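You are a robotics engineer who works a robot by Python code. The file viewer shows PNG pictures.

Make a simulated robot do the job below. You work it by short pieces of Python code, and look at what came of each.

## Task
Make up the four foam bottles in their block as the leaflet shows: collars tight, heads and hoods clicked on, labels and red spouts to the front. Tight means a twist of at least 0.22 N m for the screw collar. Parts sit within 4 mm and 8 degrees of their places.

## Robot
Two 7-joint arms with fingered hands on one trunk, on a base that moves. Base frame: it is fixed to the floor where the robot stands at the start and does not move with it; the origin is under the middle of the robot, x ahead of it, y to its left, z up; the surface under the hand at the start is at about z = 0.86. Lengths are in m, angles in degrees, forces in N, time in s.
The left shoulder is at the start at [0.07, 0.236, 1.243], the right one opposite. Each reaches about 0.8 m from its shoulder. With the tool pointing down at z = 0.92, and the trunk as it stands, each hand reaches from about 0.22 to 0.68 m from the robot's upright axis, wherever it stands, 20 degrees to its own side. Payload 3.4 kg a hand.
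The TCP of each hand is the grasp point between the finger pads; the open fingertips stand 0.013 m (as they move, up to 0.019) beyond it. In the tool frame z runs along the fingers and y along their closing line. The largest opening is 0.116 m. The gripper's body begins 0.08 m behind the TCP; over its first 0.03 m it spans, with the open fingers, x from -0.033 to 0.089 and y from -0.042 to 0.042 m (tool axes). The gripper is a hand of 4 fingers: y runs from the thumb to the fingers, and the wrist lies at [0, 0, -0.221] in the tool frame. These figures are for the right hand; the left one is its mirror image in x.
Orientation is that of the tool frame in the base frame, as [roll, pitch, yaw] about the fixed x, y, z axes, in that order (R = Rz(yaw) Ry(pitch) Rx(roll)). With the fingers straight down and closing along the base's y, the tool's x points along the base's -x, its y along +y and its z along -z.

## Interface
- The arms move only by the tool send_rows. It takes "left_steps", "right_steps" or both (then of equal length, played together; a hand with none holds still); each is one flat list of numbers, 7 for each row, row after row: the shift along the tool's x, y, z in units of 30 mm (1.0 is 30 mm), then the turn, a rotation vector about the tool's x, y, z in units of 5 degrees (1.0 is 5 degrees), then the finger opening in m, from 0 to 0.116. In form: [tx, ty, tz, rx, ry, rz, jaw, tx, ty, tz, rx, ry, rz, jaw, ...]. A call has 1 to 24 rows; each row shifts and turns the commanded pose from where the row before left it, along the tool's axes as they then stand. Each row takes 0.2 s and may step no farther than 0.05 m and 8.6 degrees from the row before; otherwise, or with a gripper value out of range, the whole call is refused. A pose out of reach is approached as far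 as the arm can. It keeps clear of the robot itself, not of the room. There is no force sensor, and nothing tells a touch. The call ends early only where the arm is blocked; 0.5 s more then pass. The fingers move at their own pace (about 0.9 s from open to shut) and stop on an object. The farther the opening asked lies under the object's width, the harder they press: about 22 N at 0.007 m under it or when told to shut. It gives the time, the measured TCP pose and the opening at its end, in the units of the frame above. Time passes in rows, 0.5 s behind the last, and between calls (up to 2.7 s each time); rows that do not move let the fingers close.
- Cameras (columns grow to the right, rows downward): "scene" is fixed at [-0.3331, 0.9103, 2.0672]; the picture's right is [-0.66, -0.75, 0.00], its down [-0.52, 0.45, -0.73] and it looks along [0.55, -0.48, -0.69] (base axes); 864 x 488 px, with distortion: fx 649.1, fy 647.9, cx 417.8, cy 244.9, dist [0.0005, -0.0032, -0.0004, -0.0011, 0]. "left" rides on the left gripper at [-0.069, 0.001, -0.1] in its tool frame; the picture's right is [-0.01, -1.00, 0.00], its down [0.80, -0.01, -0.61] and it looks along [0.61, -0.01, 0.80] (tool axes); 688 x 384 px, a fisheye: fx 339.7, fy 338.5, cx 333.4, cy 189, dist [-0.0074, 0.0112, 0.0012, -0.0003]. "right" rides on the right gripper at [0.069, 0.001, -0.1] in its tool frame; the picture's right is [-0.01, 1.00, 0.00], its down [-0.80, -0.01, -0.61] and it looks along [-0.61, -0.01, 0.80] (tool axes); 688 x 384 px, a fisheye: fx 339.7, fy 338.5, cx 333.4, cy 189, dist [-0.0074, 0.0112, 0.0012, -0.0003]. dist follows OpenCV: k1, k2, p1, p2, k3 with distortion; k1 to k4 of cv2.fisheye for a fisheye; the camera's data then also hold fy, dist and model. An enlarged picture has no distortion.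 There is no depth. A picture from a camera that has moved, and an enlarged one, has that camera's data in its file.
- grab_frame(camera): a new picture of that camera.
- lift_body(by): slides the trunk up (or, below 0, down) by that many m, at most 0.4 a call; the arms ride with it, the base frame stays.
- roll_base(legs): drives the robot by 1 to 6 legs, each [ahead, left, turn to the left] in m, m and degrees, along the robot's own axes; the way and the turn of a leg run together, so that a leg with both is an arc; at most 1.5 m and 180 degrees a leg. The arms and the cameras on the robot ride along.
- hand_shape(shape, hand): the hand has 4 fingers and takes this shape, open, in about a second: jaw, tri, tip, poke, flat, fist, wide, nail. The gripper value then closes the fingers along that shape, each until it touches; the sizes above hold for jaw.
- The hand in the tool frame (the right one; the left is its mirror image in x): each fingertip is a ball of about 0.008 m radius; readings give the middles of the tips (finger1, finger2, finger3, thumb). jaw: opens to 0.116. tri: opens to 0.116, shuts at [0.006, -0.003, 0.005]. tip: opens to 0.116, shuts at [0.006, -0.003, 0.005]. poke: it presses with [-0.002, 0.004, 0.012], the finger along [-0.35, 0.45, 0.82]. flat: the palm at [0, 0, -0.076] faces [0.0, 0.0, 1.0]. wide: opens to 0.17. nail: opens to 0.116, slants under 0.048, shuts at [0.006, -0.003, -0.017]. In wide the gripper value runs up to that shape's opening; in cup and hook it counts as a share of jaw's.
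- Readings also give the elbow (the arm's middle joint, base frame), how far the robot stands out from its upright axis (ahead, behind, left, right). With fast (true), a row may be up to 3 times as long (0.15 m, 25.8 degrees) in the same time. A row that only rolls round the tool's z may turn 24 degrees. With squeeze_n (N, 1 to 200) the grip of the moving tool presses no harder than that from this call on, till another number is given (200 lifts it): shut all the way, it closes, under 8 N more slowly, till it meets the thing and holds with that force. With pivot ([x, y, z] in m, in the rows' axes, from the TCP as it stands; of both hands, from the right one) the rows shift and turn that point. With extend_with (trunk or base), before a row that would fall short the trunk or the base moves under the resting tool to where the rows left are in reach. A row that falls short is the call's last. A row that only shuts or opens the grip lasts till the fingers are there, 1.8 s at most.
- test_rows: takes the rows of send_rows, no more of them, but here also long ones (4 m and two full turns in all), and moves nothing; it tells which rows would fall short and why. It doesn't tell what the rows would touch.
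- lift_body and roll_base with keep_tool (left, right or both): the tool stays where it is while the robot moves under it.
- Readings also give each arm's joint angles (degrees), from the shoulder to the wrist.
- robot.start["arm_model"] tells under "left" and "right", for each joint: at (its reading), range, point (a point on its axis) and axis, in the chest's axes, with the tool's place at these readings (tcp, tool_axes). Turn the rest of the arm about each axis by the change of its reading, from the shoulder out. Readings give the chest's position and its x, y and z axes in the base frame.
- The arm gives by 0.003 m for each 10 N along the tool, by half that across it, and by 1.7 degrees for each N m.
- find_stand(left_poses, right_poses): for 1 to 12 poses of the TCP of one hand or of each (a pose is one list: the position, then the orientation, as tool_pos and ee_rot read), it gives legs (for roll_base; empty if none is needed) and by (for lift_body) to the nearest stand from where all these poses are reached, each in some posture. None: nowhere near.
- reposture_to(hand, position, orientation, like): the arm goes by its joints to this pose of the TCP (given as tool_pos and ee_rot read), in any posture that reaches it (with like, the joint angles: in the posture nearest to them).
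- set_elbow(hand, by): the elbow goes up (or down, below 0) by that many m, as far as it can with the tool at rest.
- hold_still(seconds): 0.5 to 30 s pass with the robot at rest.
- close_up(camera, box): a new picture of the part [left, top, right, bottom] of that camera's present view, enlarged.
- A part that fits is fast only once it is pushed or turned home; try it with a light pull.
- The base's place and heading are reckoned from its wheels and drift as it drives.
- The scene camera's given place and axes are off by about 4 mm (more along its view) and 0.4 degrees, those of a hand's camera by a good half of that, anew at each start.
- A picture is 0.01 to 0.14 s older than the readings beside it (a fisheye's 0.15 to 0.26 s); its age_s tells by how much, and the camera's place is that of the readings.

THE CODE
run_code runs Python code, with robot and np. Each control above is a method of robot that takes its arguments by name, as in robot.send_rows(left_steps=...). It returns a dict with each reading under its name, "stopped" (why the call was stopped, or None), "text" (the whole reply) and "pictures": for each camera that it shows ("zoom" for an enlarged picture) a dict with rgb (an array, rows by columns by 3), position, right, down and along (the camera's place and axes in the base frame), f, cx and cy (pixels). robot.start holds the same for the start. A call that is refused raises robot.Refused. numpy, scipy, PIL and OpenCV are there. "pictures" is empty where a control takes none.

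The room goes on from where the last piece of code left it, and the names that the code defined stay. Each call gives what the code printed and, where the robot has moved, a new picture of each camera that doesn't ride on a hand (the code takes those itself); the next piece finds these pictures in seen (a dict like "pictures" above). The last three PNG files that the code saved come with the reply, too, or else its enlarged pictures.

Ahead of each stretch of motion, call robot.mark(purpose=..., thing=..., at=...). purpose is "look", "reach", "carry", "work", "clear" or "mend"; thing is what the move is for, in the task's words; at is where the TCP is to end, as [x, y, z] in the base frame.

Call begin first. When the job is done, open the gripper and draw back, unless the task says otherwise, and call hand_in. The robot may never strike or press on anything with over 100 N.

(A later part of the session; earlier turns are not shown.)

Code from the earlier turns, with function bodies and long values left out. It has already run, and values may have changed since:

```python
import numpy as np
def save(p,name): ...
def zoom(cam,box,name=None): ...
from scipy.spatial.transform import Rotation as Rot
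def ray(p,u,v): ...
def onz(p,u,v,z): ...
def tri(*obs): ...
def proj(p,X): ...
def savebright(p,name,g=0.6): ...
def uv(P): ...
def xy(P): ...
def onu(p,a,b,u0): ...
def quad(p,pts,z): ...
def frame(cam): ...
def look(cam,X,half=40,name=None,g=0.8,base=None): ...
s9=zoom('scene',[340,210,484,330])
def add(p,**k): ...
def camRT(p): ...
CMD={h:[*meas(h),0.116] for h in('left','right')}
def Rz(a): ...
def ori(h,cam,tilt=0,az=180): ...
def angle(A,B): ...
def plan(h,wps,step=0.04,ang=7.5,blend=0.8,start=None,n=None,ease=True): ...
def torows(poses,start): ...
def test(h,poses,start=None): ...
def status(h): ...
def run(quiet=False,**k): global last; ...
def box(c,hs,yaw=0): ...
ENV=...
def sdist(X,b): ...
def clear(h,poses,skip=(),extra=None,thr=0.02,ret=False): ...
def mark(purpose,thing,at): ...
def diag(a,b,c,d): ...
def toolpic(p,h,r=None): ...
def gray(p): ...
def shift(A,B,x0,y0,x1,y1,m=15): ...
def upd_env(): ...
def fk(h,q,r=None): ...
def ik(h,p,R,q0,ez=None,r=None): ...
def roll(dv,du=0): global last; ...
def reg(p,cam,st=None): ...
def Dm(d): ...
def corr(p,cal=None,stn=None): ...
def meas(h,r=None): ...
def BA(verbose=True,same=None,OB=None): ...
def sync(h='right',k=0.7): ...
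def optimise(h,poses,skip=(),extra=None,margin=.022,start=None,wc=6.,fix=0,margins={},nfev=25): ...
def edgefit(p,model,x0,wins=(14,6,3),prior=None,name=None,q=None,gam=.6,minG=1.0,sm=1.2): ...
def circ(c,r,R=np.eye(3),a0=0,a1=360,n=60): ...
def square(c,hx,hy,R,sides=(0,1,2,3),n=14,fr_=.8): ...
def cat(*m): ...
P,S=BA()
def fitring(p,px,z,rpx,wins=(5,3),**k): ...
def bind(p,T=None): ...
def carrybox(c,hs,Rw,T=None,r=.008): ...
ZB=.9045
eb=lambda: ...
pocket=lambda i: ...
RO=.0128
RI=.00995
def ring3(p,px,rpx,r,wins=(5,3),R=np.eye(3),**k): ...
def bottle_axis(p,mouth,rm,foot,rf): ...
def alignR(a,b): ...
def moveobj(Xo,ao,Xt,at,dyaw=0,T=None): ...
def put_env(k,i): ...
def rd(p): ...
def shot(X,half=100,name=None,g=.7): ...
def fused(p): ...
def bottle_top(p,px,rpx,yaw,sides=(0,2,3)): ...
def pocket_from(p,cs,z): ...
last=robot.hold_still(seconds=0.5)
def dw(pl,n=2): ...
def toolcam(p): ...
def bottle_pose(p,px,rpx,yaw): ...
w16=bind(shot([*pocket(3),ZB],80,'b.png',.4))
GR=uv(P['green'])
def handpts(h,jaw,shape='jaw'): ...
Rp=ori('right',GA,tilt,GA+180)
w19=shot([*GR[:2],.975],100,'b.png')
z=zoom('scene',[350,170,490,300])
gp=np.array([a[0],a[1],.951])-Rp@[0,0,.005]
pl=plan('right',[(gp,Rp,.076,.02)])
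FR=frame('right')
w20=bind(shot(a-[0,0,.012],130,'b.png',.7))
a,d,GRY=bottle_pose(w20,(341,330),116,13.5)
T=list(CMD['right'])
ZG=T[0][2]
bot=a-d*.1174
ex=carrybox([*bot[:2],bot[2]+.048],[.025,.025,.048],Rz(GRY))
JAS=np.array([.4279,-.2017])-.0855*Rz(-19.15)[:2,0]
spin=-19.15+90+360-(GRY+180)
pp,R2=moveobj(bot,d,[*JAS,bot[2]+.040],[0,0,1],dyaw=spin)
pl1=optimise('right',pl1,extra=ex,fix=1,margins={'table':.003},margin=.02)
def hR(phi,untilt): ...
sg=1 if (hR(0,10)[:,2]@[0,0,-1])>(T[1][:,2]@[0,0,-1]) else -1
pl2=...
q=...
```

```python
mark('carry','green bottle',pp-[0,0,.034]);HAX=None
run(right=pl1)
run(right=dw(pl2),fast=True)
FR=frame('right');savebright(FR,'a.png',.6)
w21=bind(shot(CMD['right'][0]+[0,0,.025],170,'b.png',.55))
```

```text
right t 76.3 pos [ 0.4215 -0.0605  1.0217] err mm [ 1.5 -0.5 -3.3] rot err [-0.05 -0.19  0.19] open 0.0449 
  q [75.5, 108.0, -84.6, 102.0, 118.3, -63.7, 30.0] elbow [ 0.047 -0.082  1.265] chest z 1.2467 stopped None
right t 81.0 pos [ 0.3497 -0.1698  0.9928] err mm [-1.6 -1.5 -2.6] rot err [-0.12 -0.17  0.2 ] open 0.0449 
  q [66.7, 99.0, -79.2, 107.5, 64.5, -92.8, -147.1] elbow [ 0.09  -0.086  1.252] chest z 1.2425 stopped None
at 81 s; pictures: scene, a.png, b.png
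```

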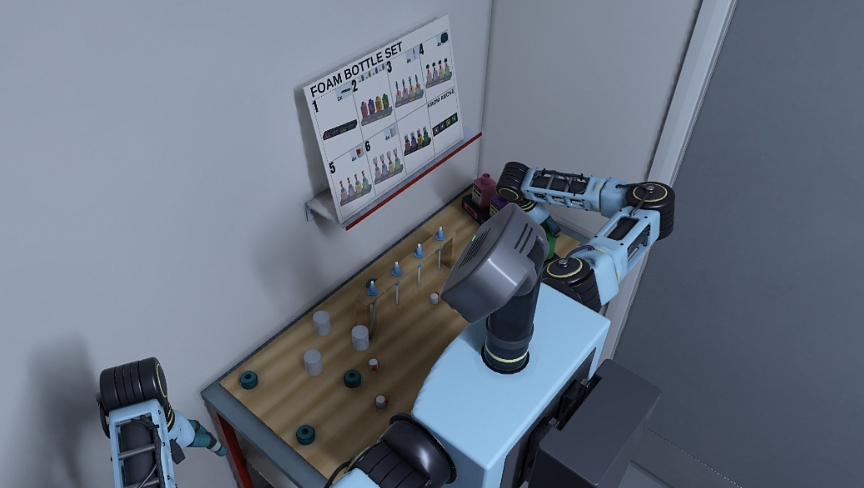

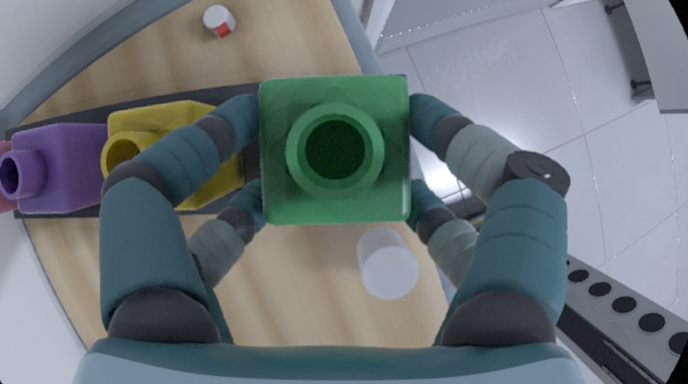

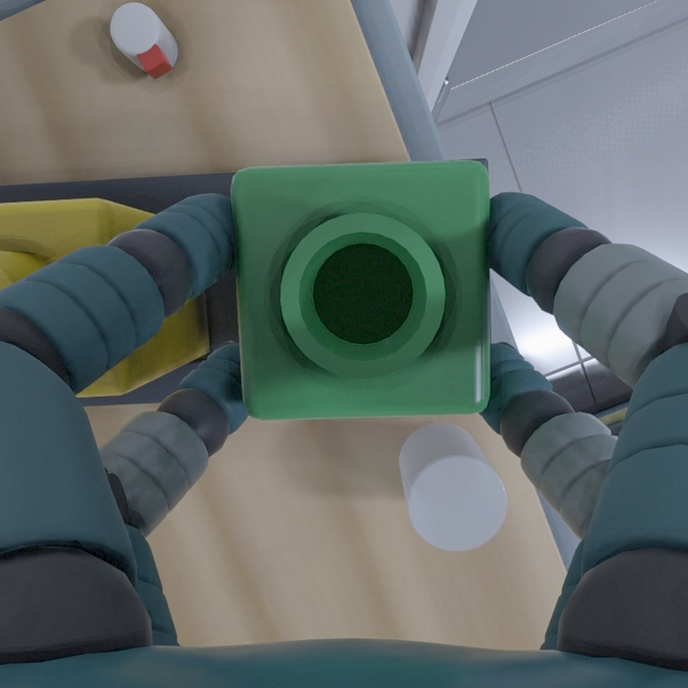

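```python
e_,n_=Rz(-19.15)[:,0],Rz(-19.15)[:,1];L0=np.array([.4279,-.2016,ZB])
for k in [(117,149),(170,452),(680,147),(500,603)]:
    X=uv(onz(corr(w16),*k,ZB))-L0;print('w16',k,round(X@e_,4),round(X@n_,4))
w22=bind(zoom('right',[385,55,435,105]));savebright(w22,'a.png',.45)
w23=bind(zoom('right',[150,70,280,230]));savebright(w23,'b.png',.45)
w24=bind(shot(CMD['right'][0]+[0,0,.025],120,'c.png',.7))
px=proj(corr(w24),xy(pp+R2@T[1].T@(a-T[0])))[0];print(px)
a2,d,yb=bottle_pose(w24,px,126,70.8);bot=a2-d*.1174;print('foot',bot)
```

```text
w16 (117, 149) -0.1329 0.0412
w16 (170, 452) -0.1331 -0.012
w16 (680, 147) -0.0347 0.0413
w16 (500, 603) -0.0741 -0.0419
[372.3408 265.4547]
mouth [ 0.3475 -0.1737  1.0275] (0.15, 0.97) shoulder [ 0.3475 -0.1735  0.0245  0.0249  0.0701] (0.59, 0.68) axis [ 0.0001 -0.012   0.9999]
foot [ 0.3475 -0.1723  0.9101]
at 81 s; pictures: a.png, b.png, c.png
```

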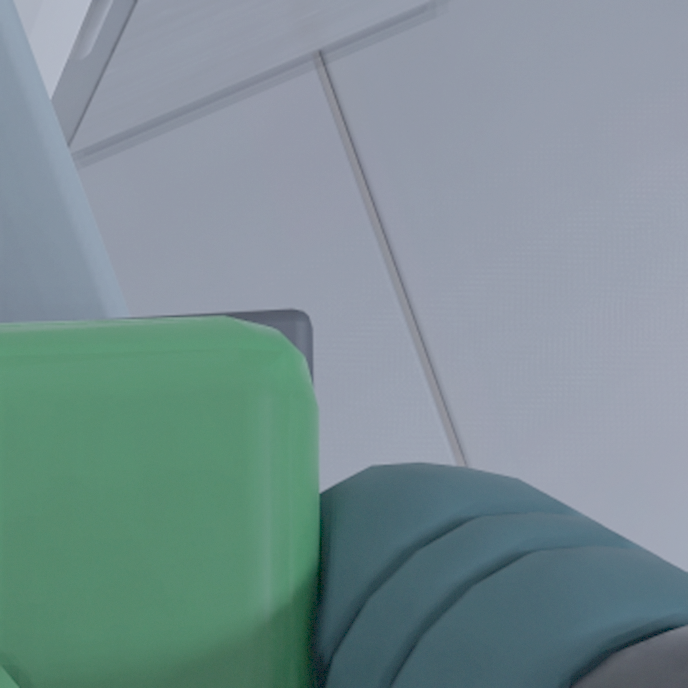

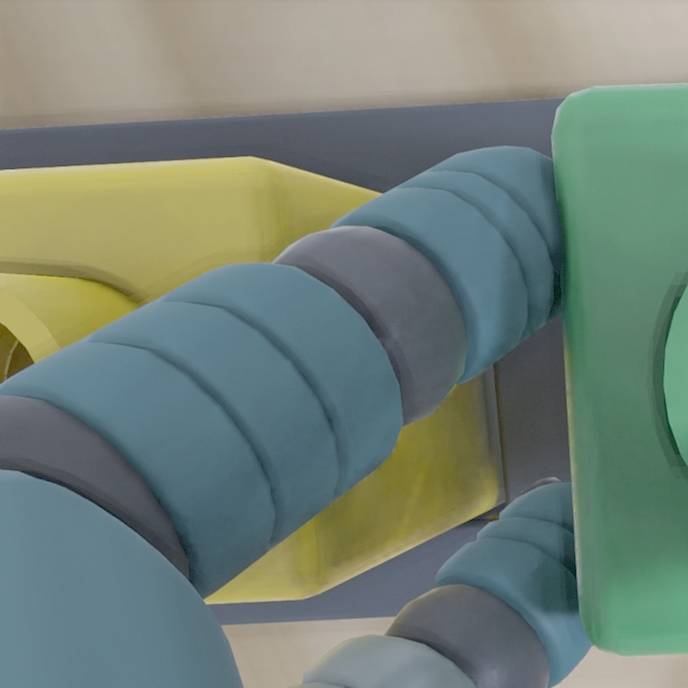

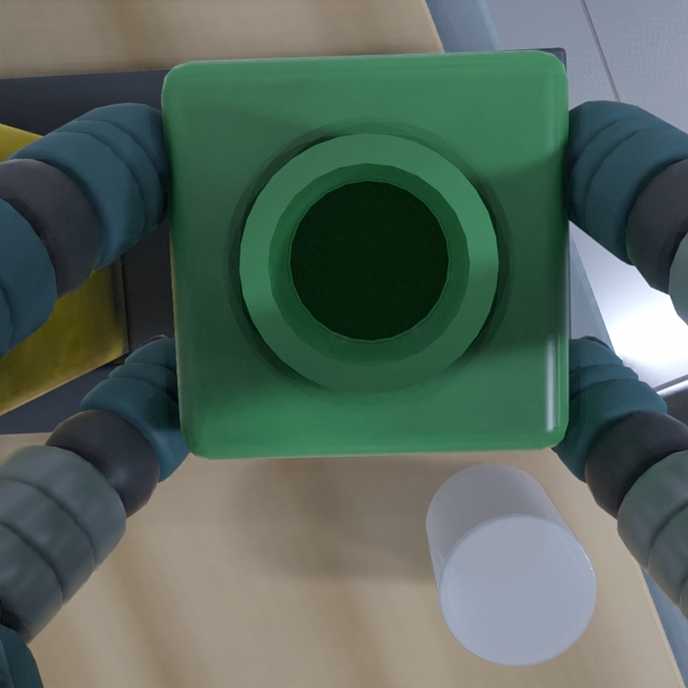

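```python
a2,b2,d=bottle_axis(w24,(369,262),129,(369,260),79.5);bot=a2-d*.1174;print('foot',bot)
x,ql=edgefit(w24,lambda x:square([x[0],x[1],a2[2]-.0229],x[2],x[3],Rz(x[4]*1000)),[*a2[:2],.0248,.0248,.0701],wins=(6,3));print(x,ql)
for z_ in (ZB,.902):
  print(z_)
  for p_,k in [(w22,(312,308)),(w23,(5,130)),(w23,(555,99)),(w23,(225,625)),(w23,(390,616)),(w23,(506,500)),(w23,(496,370))]:
    X=uv(onz(corr(p_),*k,z_))-L0;print('  ',k,round(X@e_,4),round(X@n_,4))
print('foot e,n',(bot-L0)@e_,(bot-L0)@n_)
```

```text
mouth [ 0.3475 -0.1737  1.0275] (0.15, 0.97) foot [ 0.3475 -0.1735  1.0031] (0.16, 1.0) axis [-0.0005 -0.0094  1.    ]
foot [ 0.3476 -0.1726  0.9101]
[ 0.3475 -0.1736  0.0247  0.0249  0.0701] (0.58, 0.66)
0.9045
   (312, 308) -0.1325 -0.0438
   (5, 130) 0.0499 -0.0421
   (555, 99) -0.0398 -0.0429
   (225, 625) 0.0235 0.0413
   (390, 616) -0.0049 0.0409
   (506, 500) -0.0264 0.0218
   (496, 370) -0.0266 0.0
0.902
   (312, 308) -0.133 -0.0443
   (5, 130) 0.0515 -0.0426
   (555, 99) -0.0392 -0.0434
   (225, 625) 0.0248 0.0418
   (390, 616) -0.004 0.0415
   (506, 500) -0.0258 0.0221
   (496, 370) -0.0259 0.0001
foot e,n -0.08538382270224201 0.001006114374314265
at 81 s; pictures: none, as the robot has not moved
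```

```python
tg=L0-.085*e_-.0017*n_;tg[2]=bot[2]
p0,R0=moveobj(bot,d,tg,[0,0,1],dyaw=1.2)
p1=p0.copy();p1[2]=ZG+.0068
run(right=dw([(p0-[0,0,.001],R0,0.),(p0-[0,0,.003],R0,0.)]+plan('right',[(p1,None,None,.006)],start=(p0-[0,0,.003],R0,0.),ease=False),1))
FR=frame('right');savebright(FR,'a.png',.6)
```

```text
right t 82.9 pos [ 0.3503 -0.1691  0.9618] err mm [-0.4  1.  -0.4] rot err [ 0.11 -0.16  0.25] open 0.0446 
  q [63.7, 97.5, -81.7, 106.1, 62.5, -87.7, -145.6] elbow [ 0.098 -0.087  1.249] chest z 1.2426 stopped None
at 83 s; pictures: scene, a.png
```

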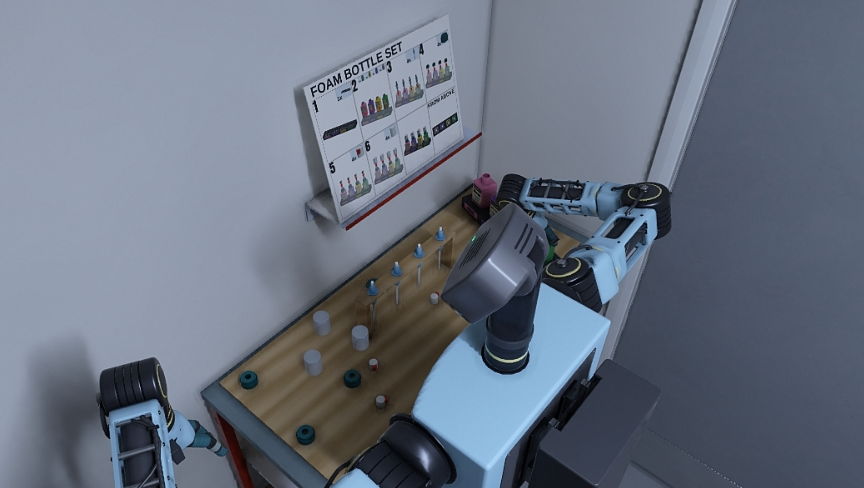

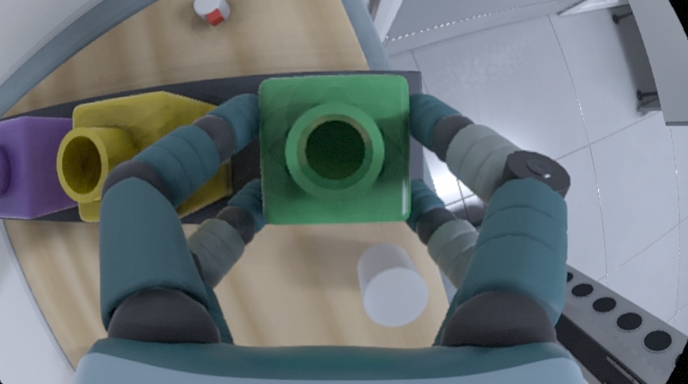

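```python
put_env('green',3)
for k,px in dict(tube_end=(372,382),cone_end=(372,304),flange=(370,253),body_top=(369,225),stem_top=(368,214)).items(): print(k,onu(corr(s9),*px,uv(P['pump3'])[0]))
sync()
PM=uv(P['pump1']);Rq=ori('right',180,15,180);GC=np.array([.006,-.003,.005])
gp=np.array([PM[0],PM[1],1.003])-Rq@GC;pre=gp+[-.012,0,.05]
c=list(CMD['right']);o=(c[0],c[1],.062)
pl=plan('right',[(o[0]-o[1]@[0,0,.07],None,None,.035),([.43,-.06,1.06],ori('right',205,14,130),None),(pre,Rq,None,.035)],start=o,blend=1.2)
pl=[o]+pl;clear('right',pl+[(pre,Rq,.116),(gp,Rq,.04),(gp+[0,0,.06],Rq,.012),(gp+[0,0,.125],Rq,.012)],thr=.025);print(len(pl),test('right',pl))
```

```text
tube_end [0.5257 0.1732 0.8804]
cone_end [0.5257 0.1714 0.947 ]
flange [0.5257 0.1719 0.9897]
body_top [0.5257 0.1721 1.0125]
stem_top [0.5257 0.1726 1.0217]
clear: {'shelf': (0.0112, 19, [-0.019, -0.03, -0.02]), 'rack': (0.0016, 17, [0.019, -0.028, 0.005]), 'legR': (0.011, 17, [0.019, -0.028, 0.005]), 'pump1': (0.011, 17, [0.019, -0.028, 0.005]), 'pump2': (0.0227, 17, [0.019, 0.044, -0.032]), 'yellow': (0.0021, 0, [-0.019, -0.045, -0.02]), 'yellowN': (0.0094, 0, [0.019, -0.049, -0.032]), 'green': (0.0016, 0, [-0.019, 0.039, 0.005]), 'greenN': (0.0142, 1, [0.019, 0.039, 0.005])}
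16 every row is in reach
right fingertips at the last pose, as now bent (base frame): [[0.49, 0.115, 1.048], [0.526, 0.121, 1.059], [0.535, 0.062, 1.058], [0.499, 0.056, 1.049]]
at 83 s; pictures: scene
```

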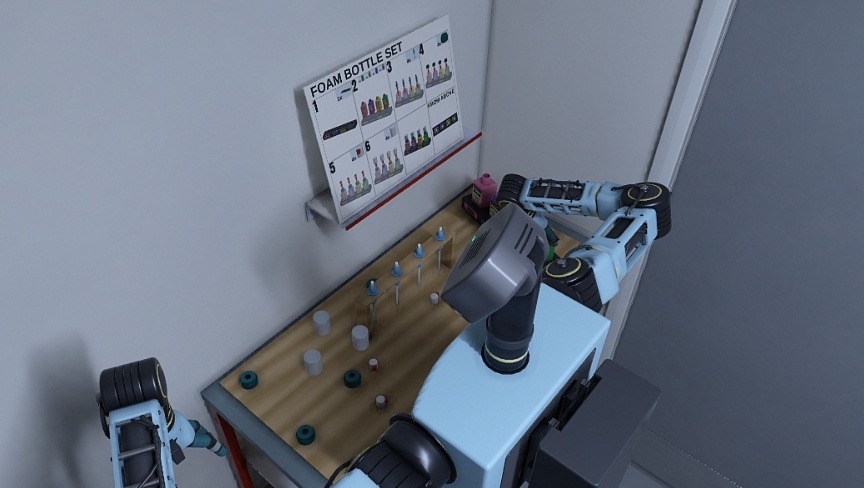

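```python
mark('reach','pump',gp)
run(right=pl)
last=robot.hand_shape(shape='tri',hand='right');CMD['right'][2]=.116;status('right');print(last['right_fingertips'])
FR=frame('right');savebright(FR,'a.png',.6)
w25=bind(shot([*PM[:2],1.0],70,'b.png',.7))
```

```text
right t 87.5 pos [0.5195 0.0151 1.0608] err mm [ 0.7 -0.9  1.4] rot err [-0.1  -0.2   0.07] open 0.0624 
  q [83.3, 81.5, -77.6, 104.5, 84.4, -81.7, -66.7] elbow [ 0.172 -0.08   1.242] chest z 1.2448 stopped None
right t 88.4 pos [0.5194 0.0151 1.0611] err mm [ 0.6 -0.9  1.7] rot err [-0.1  -0.2   0.07] open 0.1156 
  q [83.3, 81.5, -77.6, 104.5, 84.4, -81.8, -66.8] elbow [ 0.172 -0.08   1.242] chest z 1.2448 stopped None
[[0.0198, 0.0657, 0.0049], [-0.019, 0.0652, 0.0054], [-0.0186, -0.0648, 0.0047], [0.019, -0.0665, 0.0047]]
at 88 s; pictures: scene, a.png, b.png
```

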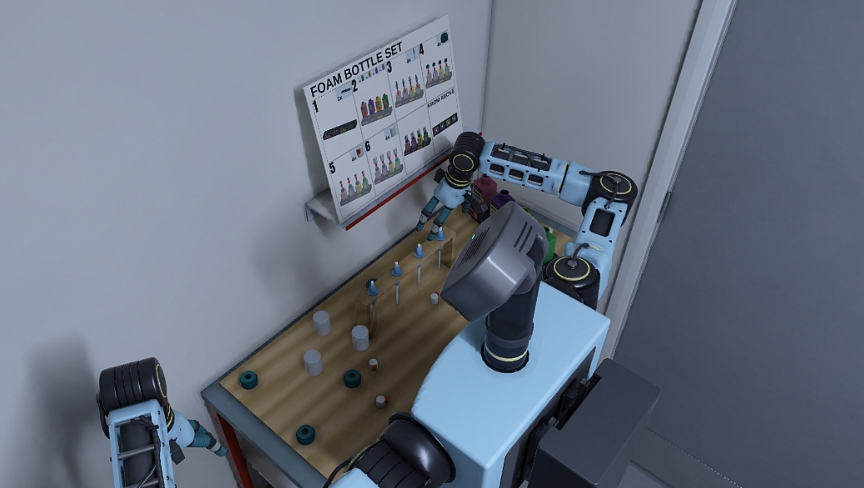

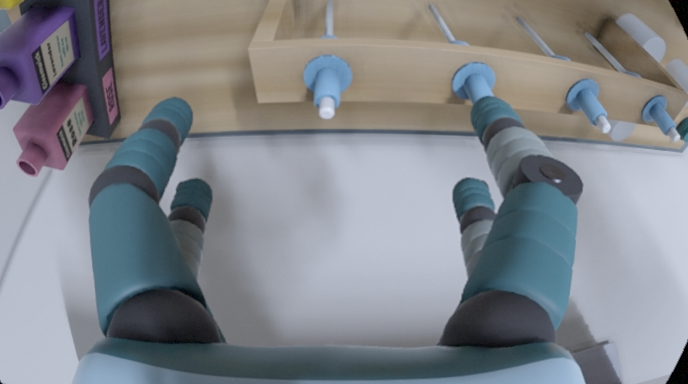

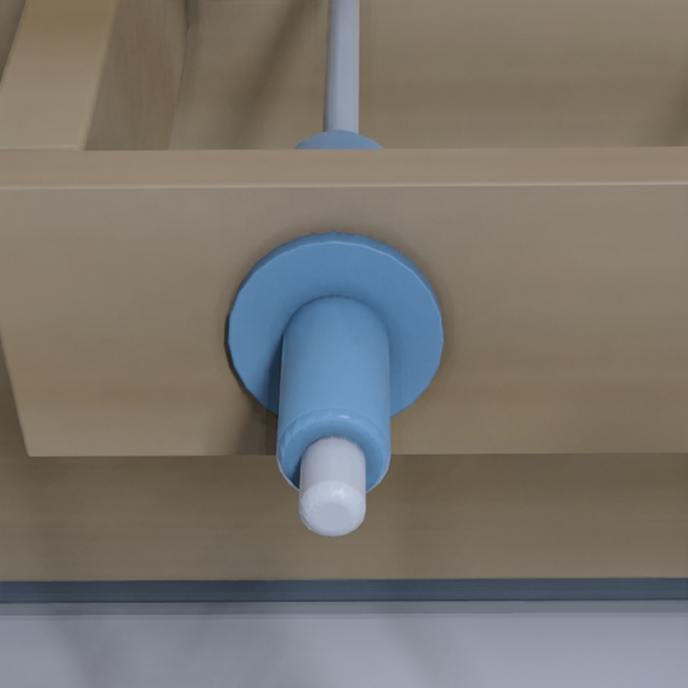

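```python
ZF=.9905
xf,ql=fitring(w25,(336,335),ZF,107,a0=100,a1=260+0);print(xf,ql)
xf,ql=fitring(w25,(336,335),ZF,107,a0=40,a1=320);print(xf,ql)
print('stem top',uv(onz(corr(w25),333,510,1.0215)),'body top',uv(onz(corr(w25),334,455,1.0125)))
gp=np.array([xf[0],xf[1],1.0035])-Rq@GC
pl=plan('right',[(gp+[-.003,0,.025],None,.05,.02),(gp,Rq,.04,.015)])
run(right=dw(pl));print(last['right_fingertips'])
FR=frame('right');savebright(FR,'a.png',.6)
w26=bind(shot([*xf[:2],1.0],90,'b.png',.7))
```

```text
[0.5251 0.014  0.012 ] (0.54, 0.85)
[0.5266 0.0139 0.0125] (0.22, 1.0)
stem top [0.5257 0.014  1.0215] body top [0.5258 0.014  1.0125]
right t 90.5 pos [0.5322 0.0158 1.0091] err mm [ 1.1 -1.1 -0.8] rot err [-0.1  -0.2   0.07] open 0.0391 
  q [77.8, 79.2, -80.2, 101.8, 81.1, -74.3, -66.3] elbow [ 0.179 -0.076  1.232] chest z 1.2448 stopped None
[[0.0186, 0.0269, 0.0039], [-0.0189, 0.027, 0.0048], [-0.0187, -0.0276, 0.0033], [0.0193, -0.0277, 0.0046]]
at 90 s; pictures: scene, a.png, b.png
```

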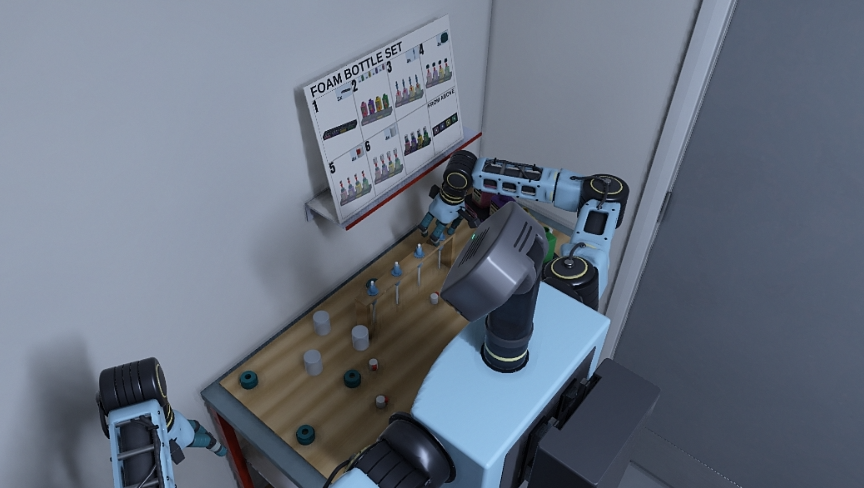

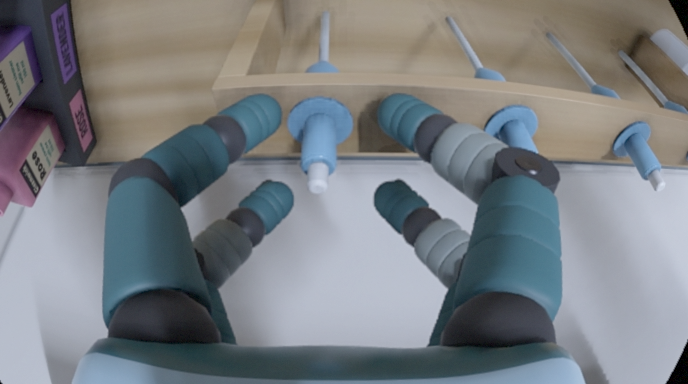

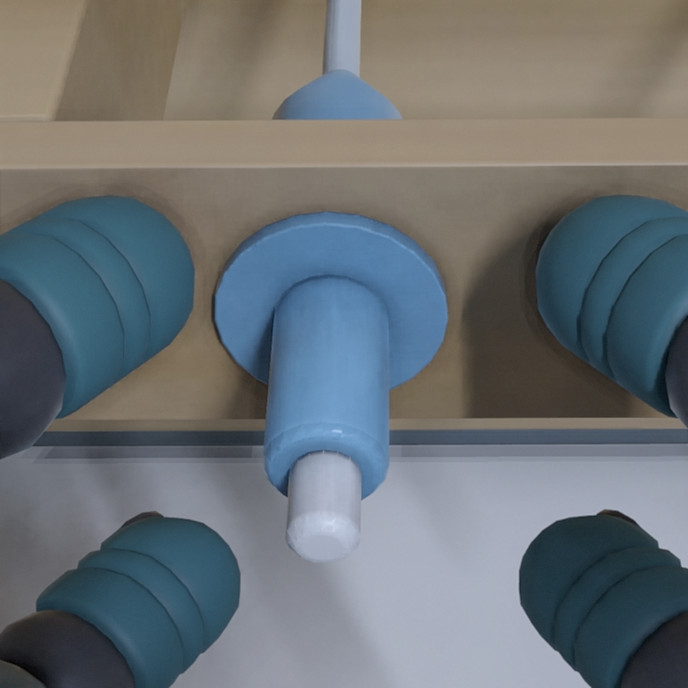

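```python
print('stem top',[uv(v) if i==0 else v for i,v in enumerate(tri((corr(w25),333,512),(corr(w26),323,538)))])
for z_ in (.988,.9905,.993): print(z_,fitring(w25,(336,335),z_,107,a0=40,a1=320),fitring(w26,(332,312),z_,116,a0=60,a1=300))
GC=np.array([.019,0,.0045])
xf2,_=fitring(w26,(332,312),ZF,116,a0=60,a1=300)
gp=np.array([xf2[0]-.0005,xf2[1],1.0035])-Rq@GC
run(right=dw(plan('right',[(gp,Rq,.026,.008)]),1));print(last['right_fingertips'])
FR=frame('right');w27=bind(shot([*xf[:2],1.0],90,'b.png',.7))
```

```text
stem top [array([0.5225, 0.0136, 1.0256]), [0.0005, 0.0005]]
0.988 (array([0.5283, 0.0139, 0.0127]), (0.22, 1.0)) (array([0.5295, 0.0126, 0.013 ]), (0.75, 0.68))
0.9905 (array([0.5266, 0.0139, 0.0125]), (0.22, 1.0)) (array([0.5273, 0.0127, 0.0127]), (0.75, 0.68))
0.993 (array([0.5249, 0.014 , 0.0123]), (0.22, 1.0)) (array([0.5251, 0.0129, 0.0124]), (0.75, 0.68))
right t 91.7 pos [0.5445 0.0132 1.0116] err mm [ 0.5  0.4 -1.2] rot err [-0.1  -0.2   0.07] open 0.0263 
  q [78.1, 76.8, -79.7, 98.2, 81.3, -74.9, -67.8] elbow [ 0.191 -0.072  1.231] chest z 1.2448 stopped None
[[0.0186, 0.0201, 0.004], [-0.0186, 0.019, 0.004], [-0.0186, -0.0198, 0.0037], [0.0193, -0.0204, 0.0035]]
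at 92 s; pictures: scene, b.png
```

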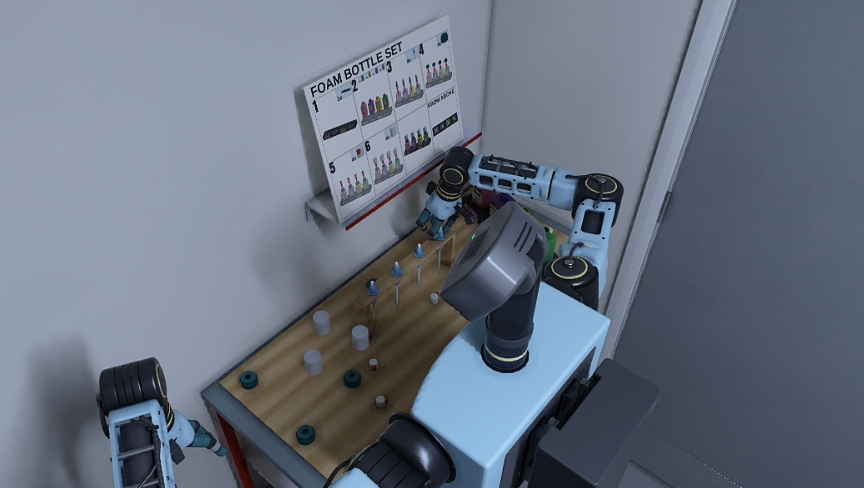

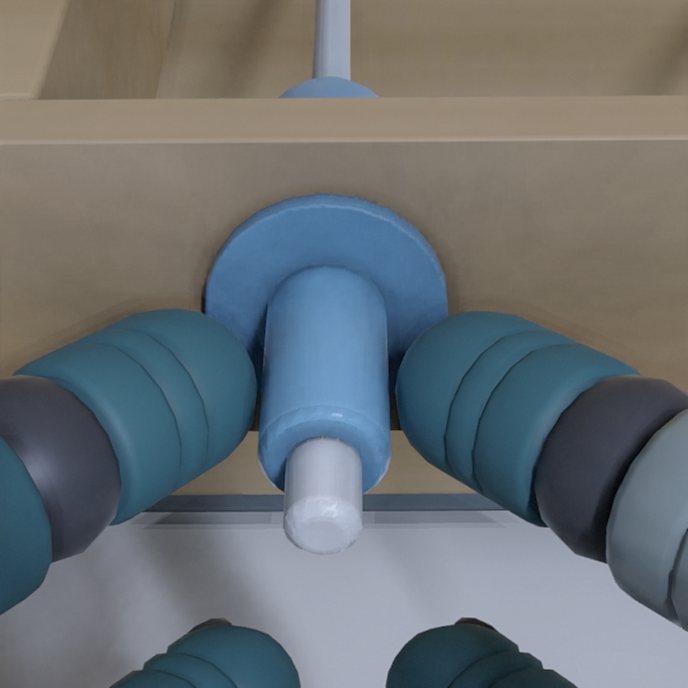

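```python
last=robot.hold_still(seconds=.5);status('right');print(last['right_fingertips'])
FR=frame('right');w27=bind(shot([*xf[:2],1.0],90,'b.png',.7))
```

```text
right t 92.2 pos [0.5444 0.0132 1.0115] err mm [ 0.4  0.4 -1.3] rot err [-0.1  -0.2   0.07] open 0.0261 
  q [78.1, 76.9, -79.7, 98.2, 81.3, -74.9, -67.7] elbow [ 0.193 -0.072  1.232] chest z 1.2448 stopped None
[[0.0193, 0.0211, 0.0044], [-0.0192, 0.0206, 0.004], [-0.0188, -0.0217, 0.0039], [0.0195, -0.0209, 0.0055]]
at 92 s; pictures: scene, b.png
```

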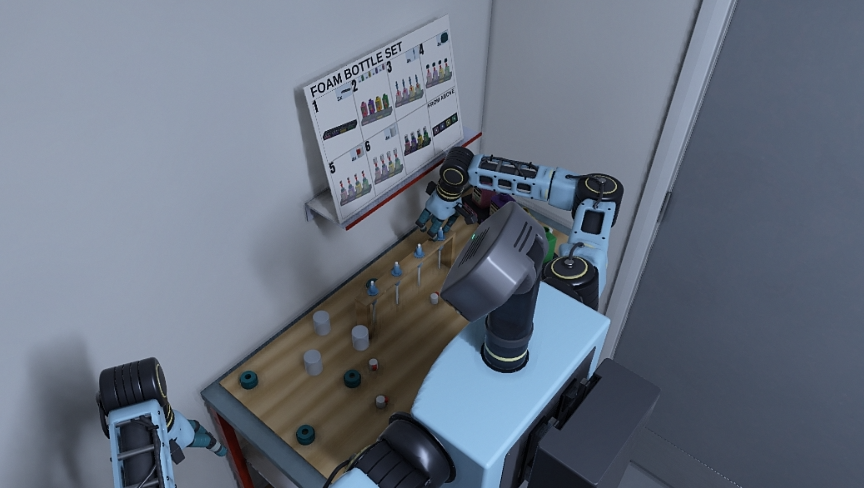

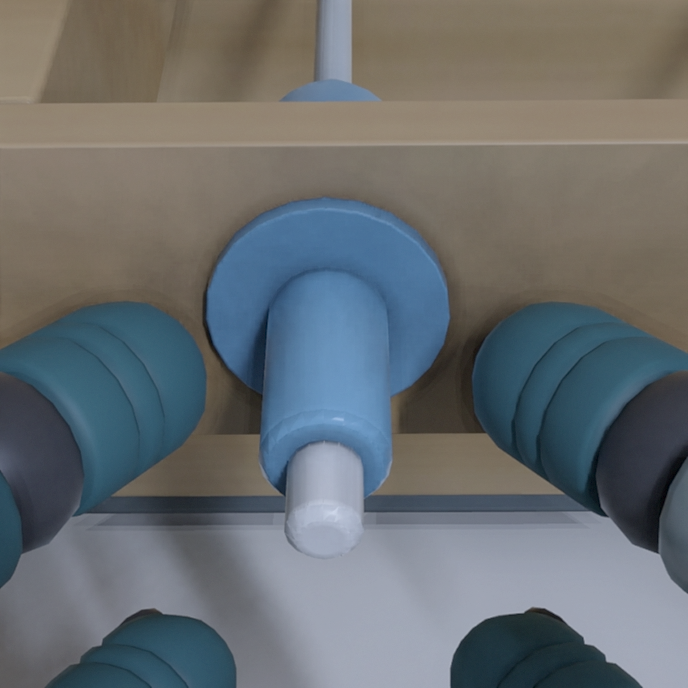

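```python
def fitflange(p,px,rpx,z): return fitring(p,px,z,rpx,a0=70,a1=290)
for z_ in (.9905,.993,.9955): print(z_,fitflange(w25,(336,335),107,z_)[0],fitflange(w26,(332,312),116,z_)[0],fitflange(w27,(328,305),121,z_))
print('stem top',uv(tri((corr(w25),333,512),(corr(w26),323,538),(corr(w27),324,533))[0]))
T=CMD['right'];print('pinch point',T[0]+T[1]@GC)
```

```text
0.9905 [0.5256 0.0139 0.0124] [0.5272 0.0127 0.0126] (array([0.528 , 0.0118, 0.0126]), (0.63, 0.68))
0.993 [0.524  0.014  0.0122] [0.525  0.0129 0.0122] (array([0.5262, 0.0119, 0.0123]), (0.63, 0.68))
0.9955 [0.5223 0.014  0.012 ] [0.5228 0.013  0.0119] (array([0.5243, 0.0119, 0.012 ]), (0.63, 0.68))
stem top [0.5227 0.0131 1.026 ]
pinch point [0.5268 0.0127 1.0035]
at 92 s; pictures: none, as the robot has not moved
```

```python
run(right=[(T[0],T[1],0.0),(T[0],T[1],0.0)],squeeze_n=10);print(last['right_fingertips'])
FR=frame('right');savebright(FR,'a.png',.6);w28=bind(shot([*xf[:2],1.0],90,'b.png',.7))
```

```text
right t 93.9 pos [0.5444 0.0132 1.0114] err mm [ 0.4  0.4 -1.4] rot err [-0.1  -0.2   0.07] open 0.0087 
  q [78.1, 76.9, -79.7, 98.2, 81.3, -74.9, -67.7] elbow [ 0.193 -0.072  1.232] chest z 1.2448 stopped None
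[[0.0198, 0.0109, 0.0044], [-0.0195, 0.0063, 0.0036], [-0.0187, -0.0069, 0.004], [0.0195, -0.0136, 0.0037]]
at 94 s; pictures: scene, a.png, b.png
```

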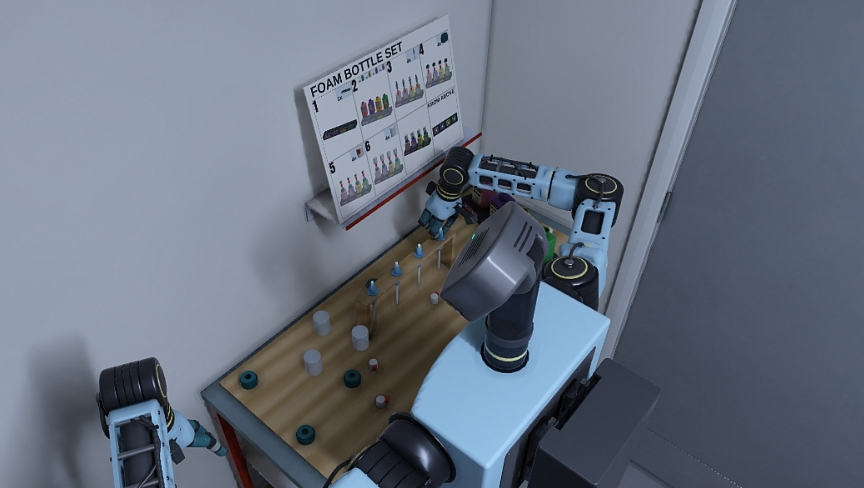

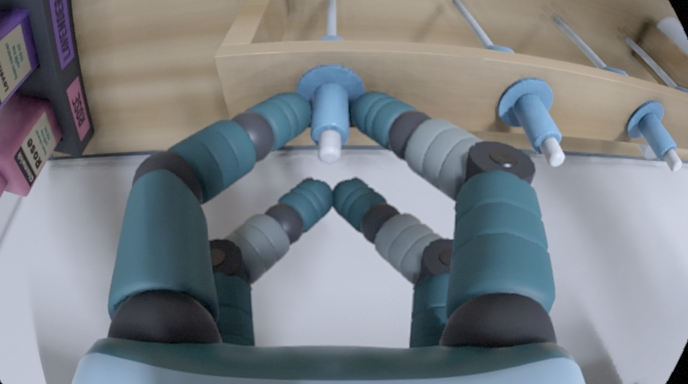

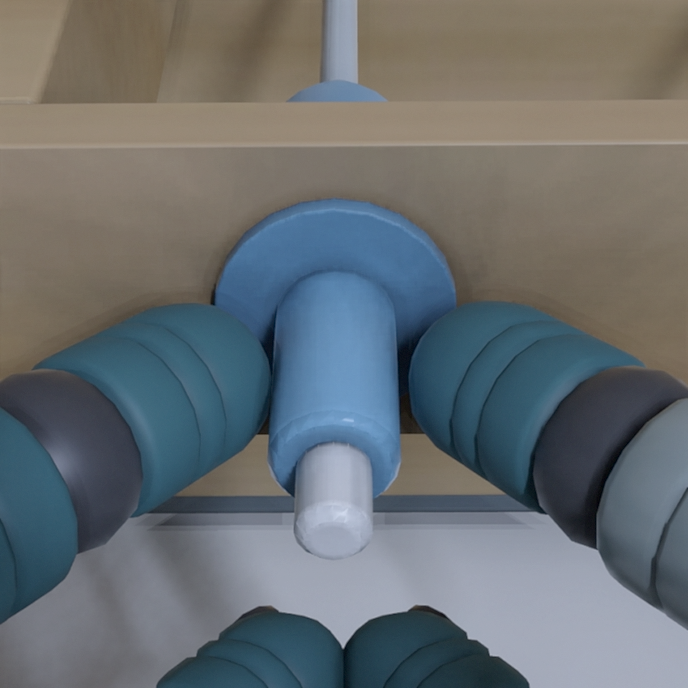

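```python
def Ry(a): return Rot.from_rotvec([0,np.radians(a),0]).as_matrix()
LT=.1235
def pumpex(Rq): 
    dn=Rq.T@[0,0,-1.];return np.array([[*(GC+dn*s),r] for s,r in [(.013,.013),(.025,.009),(.04,.009),(.06,.003),(.075,.003),(.09,.003),(.105,.003),(.121,.003)]])
def pump_out(T):
    X=T[0]+T[1]@GC;H=X-[0,0,.0185];W=[]
    for L,th,st in [(.062,0,.016),(.10,8,.02),(.142,14,.025)]:
        R=Ry(-th)@T[1];W.append((H+L*(Ry(-th)@[0,0,1])-R@GC,R,None,st))
    return W
MOUTH={i:np.array([*(np.array([.4279,-.2020])+(2-i)*.0855*Rz(-19.1)[:2,0]),.995]) for i in range(4)}
T=list(CMD['right']);ex=pumpex(Rq);del ENV['pump1']
pp=MOUTH[3]+[0,0,LT+.012]-Rq@GC
pl=plan('right',pump_out(T)+[([.46,-.04,1.155],Ry(-6)@Rq,None),(pp+[.01,.02,.012],Rq,None),(pp,Rq,None,.015)],blend=.7)
clear('right',pl,extra=ex,thr=.025,skip=('rack',));print(len(pl),test('right',pl))
mark('carry','pump',pp-[0,0,.12])
run(right=dw(pl));print(last['right_fingertips'])
FR=frame('right');savebright(FR,'a.png',.6);w29=bind(shot(MOUTH[3]+[0,0,.01],60,'b.png',.7));w30=bind(shot(pp+Rq@GC,90,'c.png',.7))
```

```text
clear: {'shelf': (0.0093, 0, [-0.032, 0.0, -0.14]), 'table': (0.0194, 0, [0.05, -0.0, 0.121]), 'legR': (0.0197, 0, [0.029, -0.0, 0.043]), 'greenN': (0.0105, 14, [0.05, -0.0, 0.121])}
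15 every row is in reach
right fingertips at the last pose, as now bent (base frame): [[0.366, -0.114, 1.13], [0.404, -0.114, 1.139], [0.405, -0.127, 1.139], [0.37, -0.139, 1.13]]
right t 98.2 pos [ 0.3636 -0.1724  1.1374] err mm [-0.7  1.6 -2.4] rot err [ 0.   -0.1   0.09] open 0.0072 
  q [87.9, 110.6, -69.9, 96.2, 96.3, -93.1, -103.0] elbow [ 0.029 -0.077  1.258] chest z 1.2463 stopped None
[[0.019, 0.0106, 0.0041], [-0.0196, 0.0045, 0.0042], [-0.0194, -0.0063, 0.0047], [0.0195, -0.0118, 0.0045]]
at 98 s; pictures: scene, a.png, b.png, c.png
```

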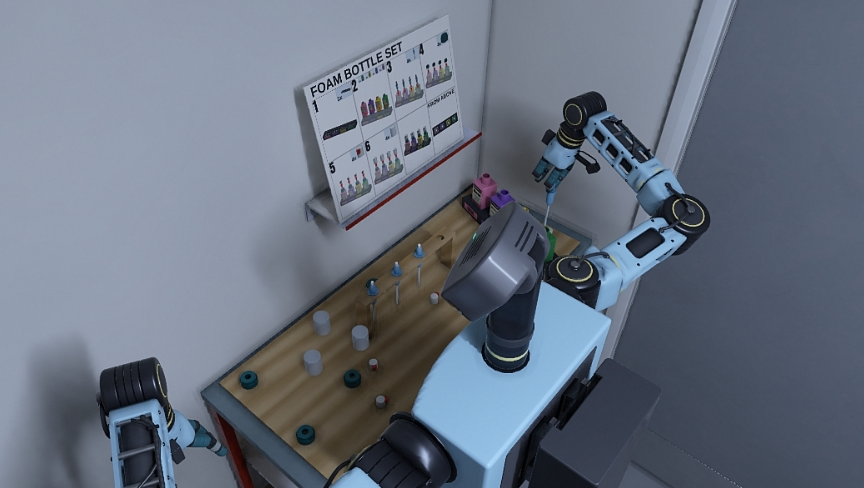

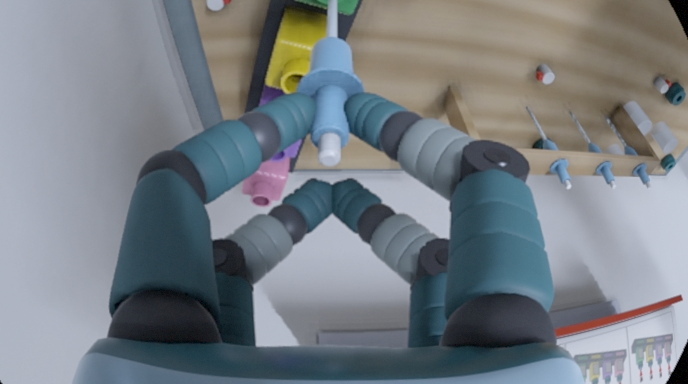

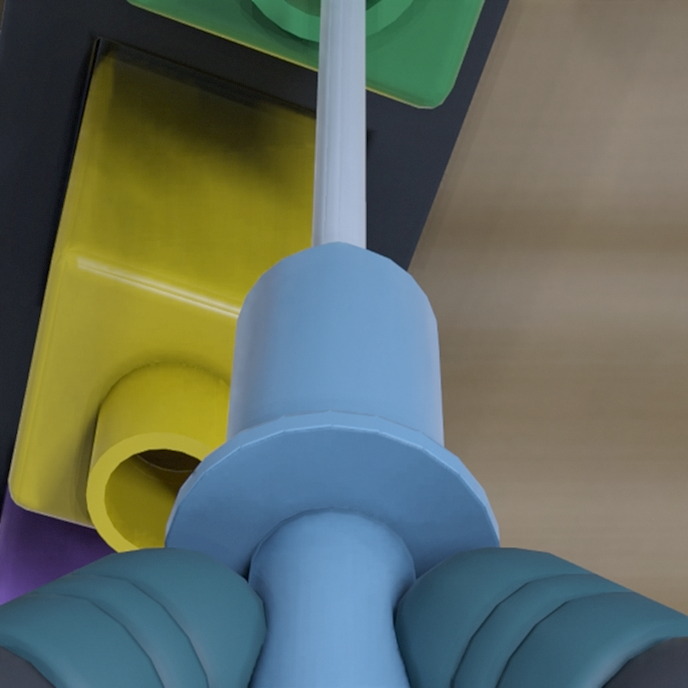

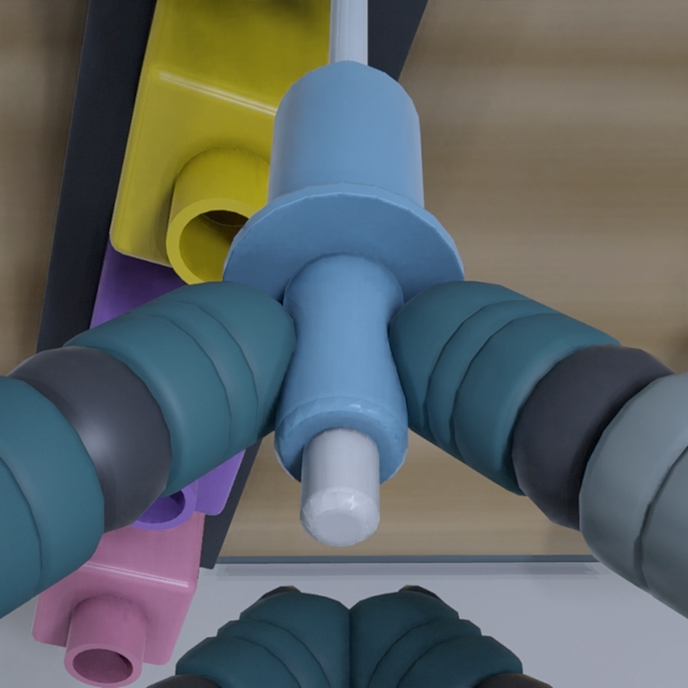

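```python
p1=MOUTH[3]+[0,0,.0565+.008]-Rq@GC
run(right=dw(plan('right',[(p1,None,None,.02)])))
FR=frame('right');savebright(FR,'a.png',.6);w31=bind(shot(MOUTH[3]+[0,0,.03],60,'b.png',.7))
z=zoom('scene',[515,180,585,260]);savebright(z,'c.png',.7)
```

```text
right t 99.8 pos [ 0.3642 -0.1741  1.0678] err mm [-0.1 -0.  -1. ] rot err [ 0.   -0.1   0.09] open 0.0072 
  q [87.2, 113.8, -82.2, 99.5, 95.6, -80.2, -103.9] elbow [ 0.019 -0.077  1.252] chest z 1.2466 stopped None
at 100 s; pictures: scene, a.png, b.png, c.png
```

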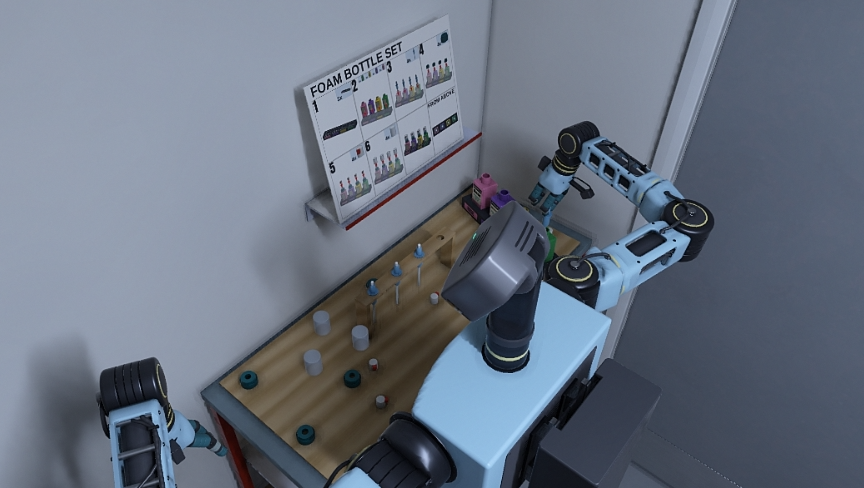

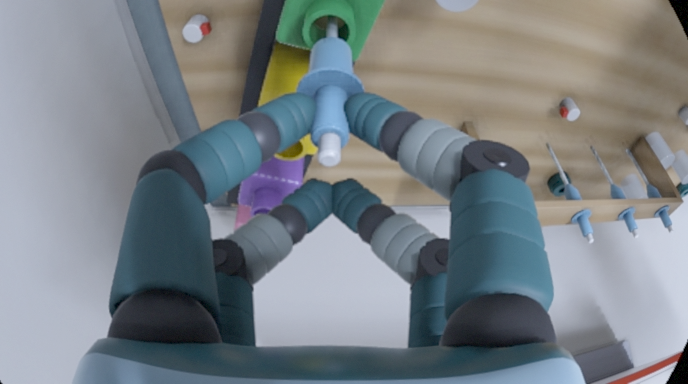

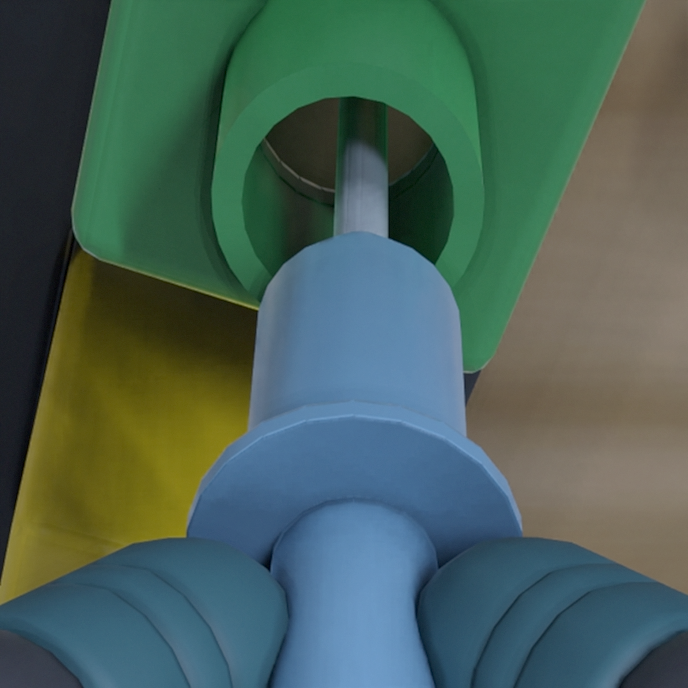

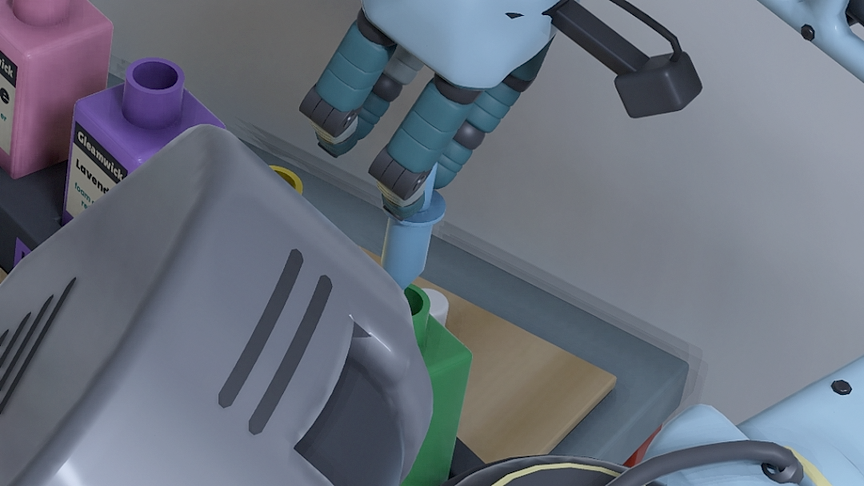

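```python
def fitmouth(p,c0,gap=45,az=180,name=None,wins=(16,6,3),gam=.6):
    return edgefit(p,lambda x:cat(circ(x,RI,a0=az-180+gap,a1=az+180-gap),circ(x,RO,a0=az-180+gap,a1=az-45,n=25),circ(x,RO,a0=az+45,a1=az+180-gap,n=25)),c0,wins=wins,name=name,gam=gam)
c0=uv(onz(corr(w31),349,203,.995));m,ql=fitmouth(w31,c0,name='a.png',wins=(8,4,3));print(c0,m,ql)
T=CMD['right'];X=T[0]+T[1]@GC;print('pinch',X,'tube at the mouth',uv(onz(corr(w31),361,203,m[2])))
fl_,ql=edgefit(w31,lambda x:circ(x,.0124,a0=105,a1=255),X-[0,0,.011],wins=(14,5,3),prior=lambda x:np.array([(x[2]-X[2]+.0105)/.0003]));print('flange',fl_,ql)
```

```text
[ 0.3482 -0.1749  0.995 ] [ 0.3485 -0.1751  0.9953] (0.22, 0.91)
pinch [ 0.3471 -0.174   1.0595] tube at the mouth [ 0.3481 -0.1738  0.9953]
flange [ 0.3474 -0.1741  1.0492] (0.74, 0.95)
at 100 s; pictures: a.png
```

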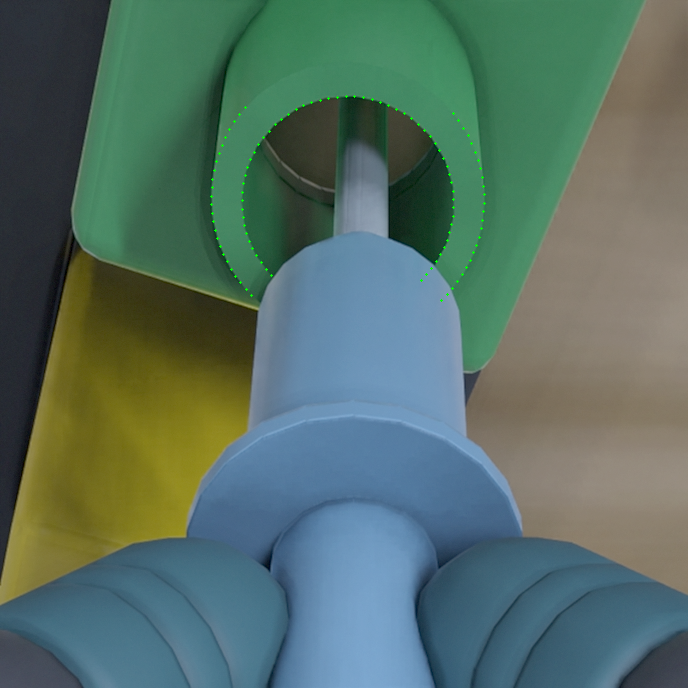

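```python
MOUTH[3]=m.copy()
sh=m-fl_;p1=T[0]+[sh[0],sh[1],-.008];p2=T[0]+[sh[0],sh[1],sh[2]+.001]
run(right=dw(plan('right',[(p1,None,None,.008),(p2,None,None,.011)],blend=0,ease=False),1))
FR=frame('right');w32=bind(shot(m+[0,0,.005],80,'b.png',.7))
```

```text
right t 102.2 pos [ 0.3657 -0.1773  1.0159] err mm [ 0.3 -2.4  0.1] rot err [-0.1  -0.1   0.07] open 0.0072 
  q [84.6, 113.2, -89.5, 98.8, 95.3, -70.7, -105.1] elbow [ 0.021 -0.075  1.252] chest z 1.2474 stopped None
at 102 s; pictures: scene, b.png
```

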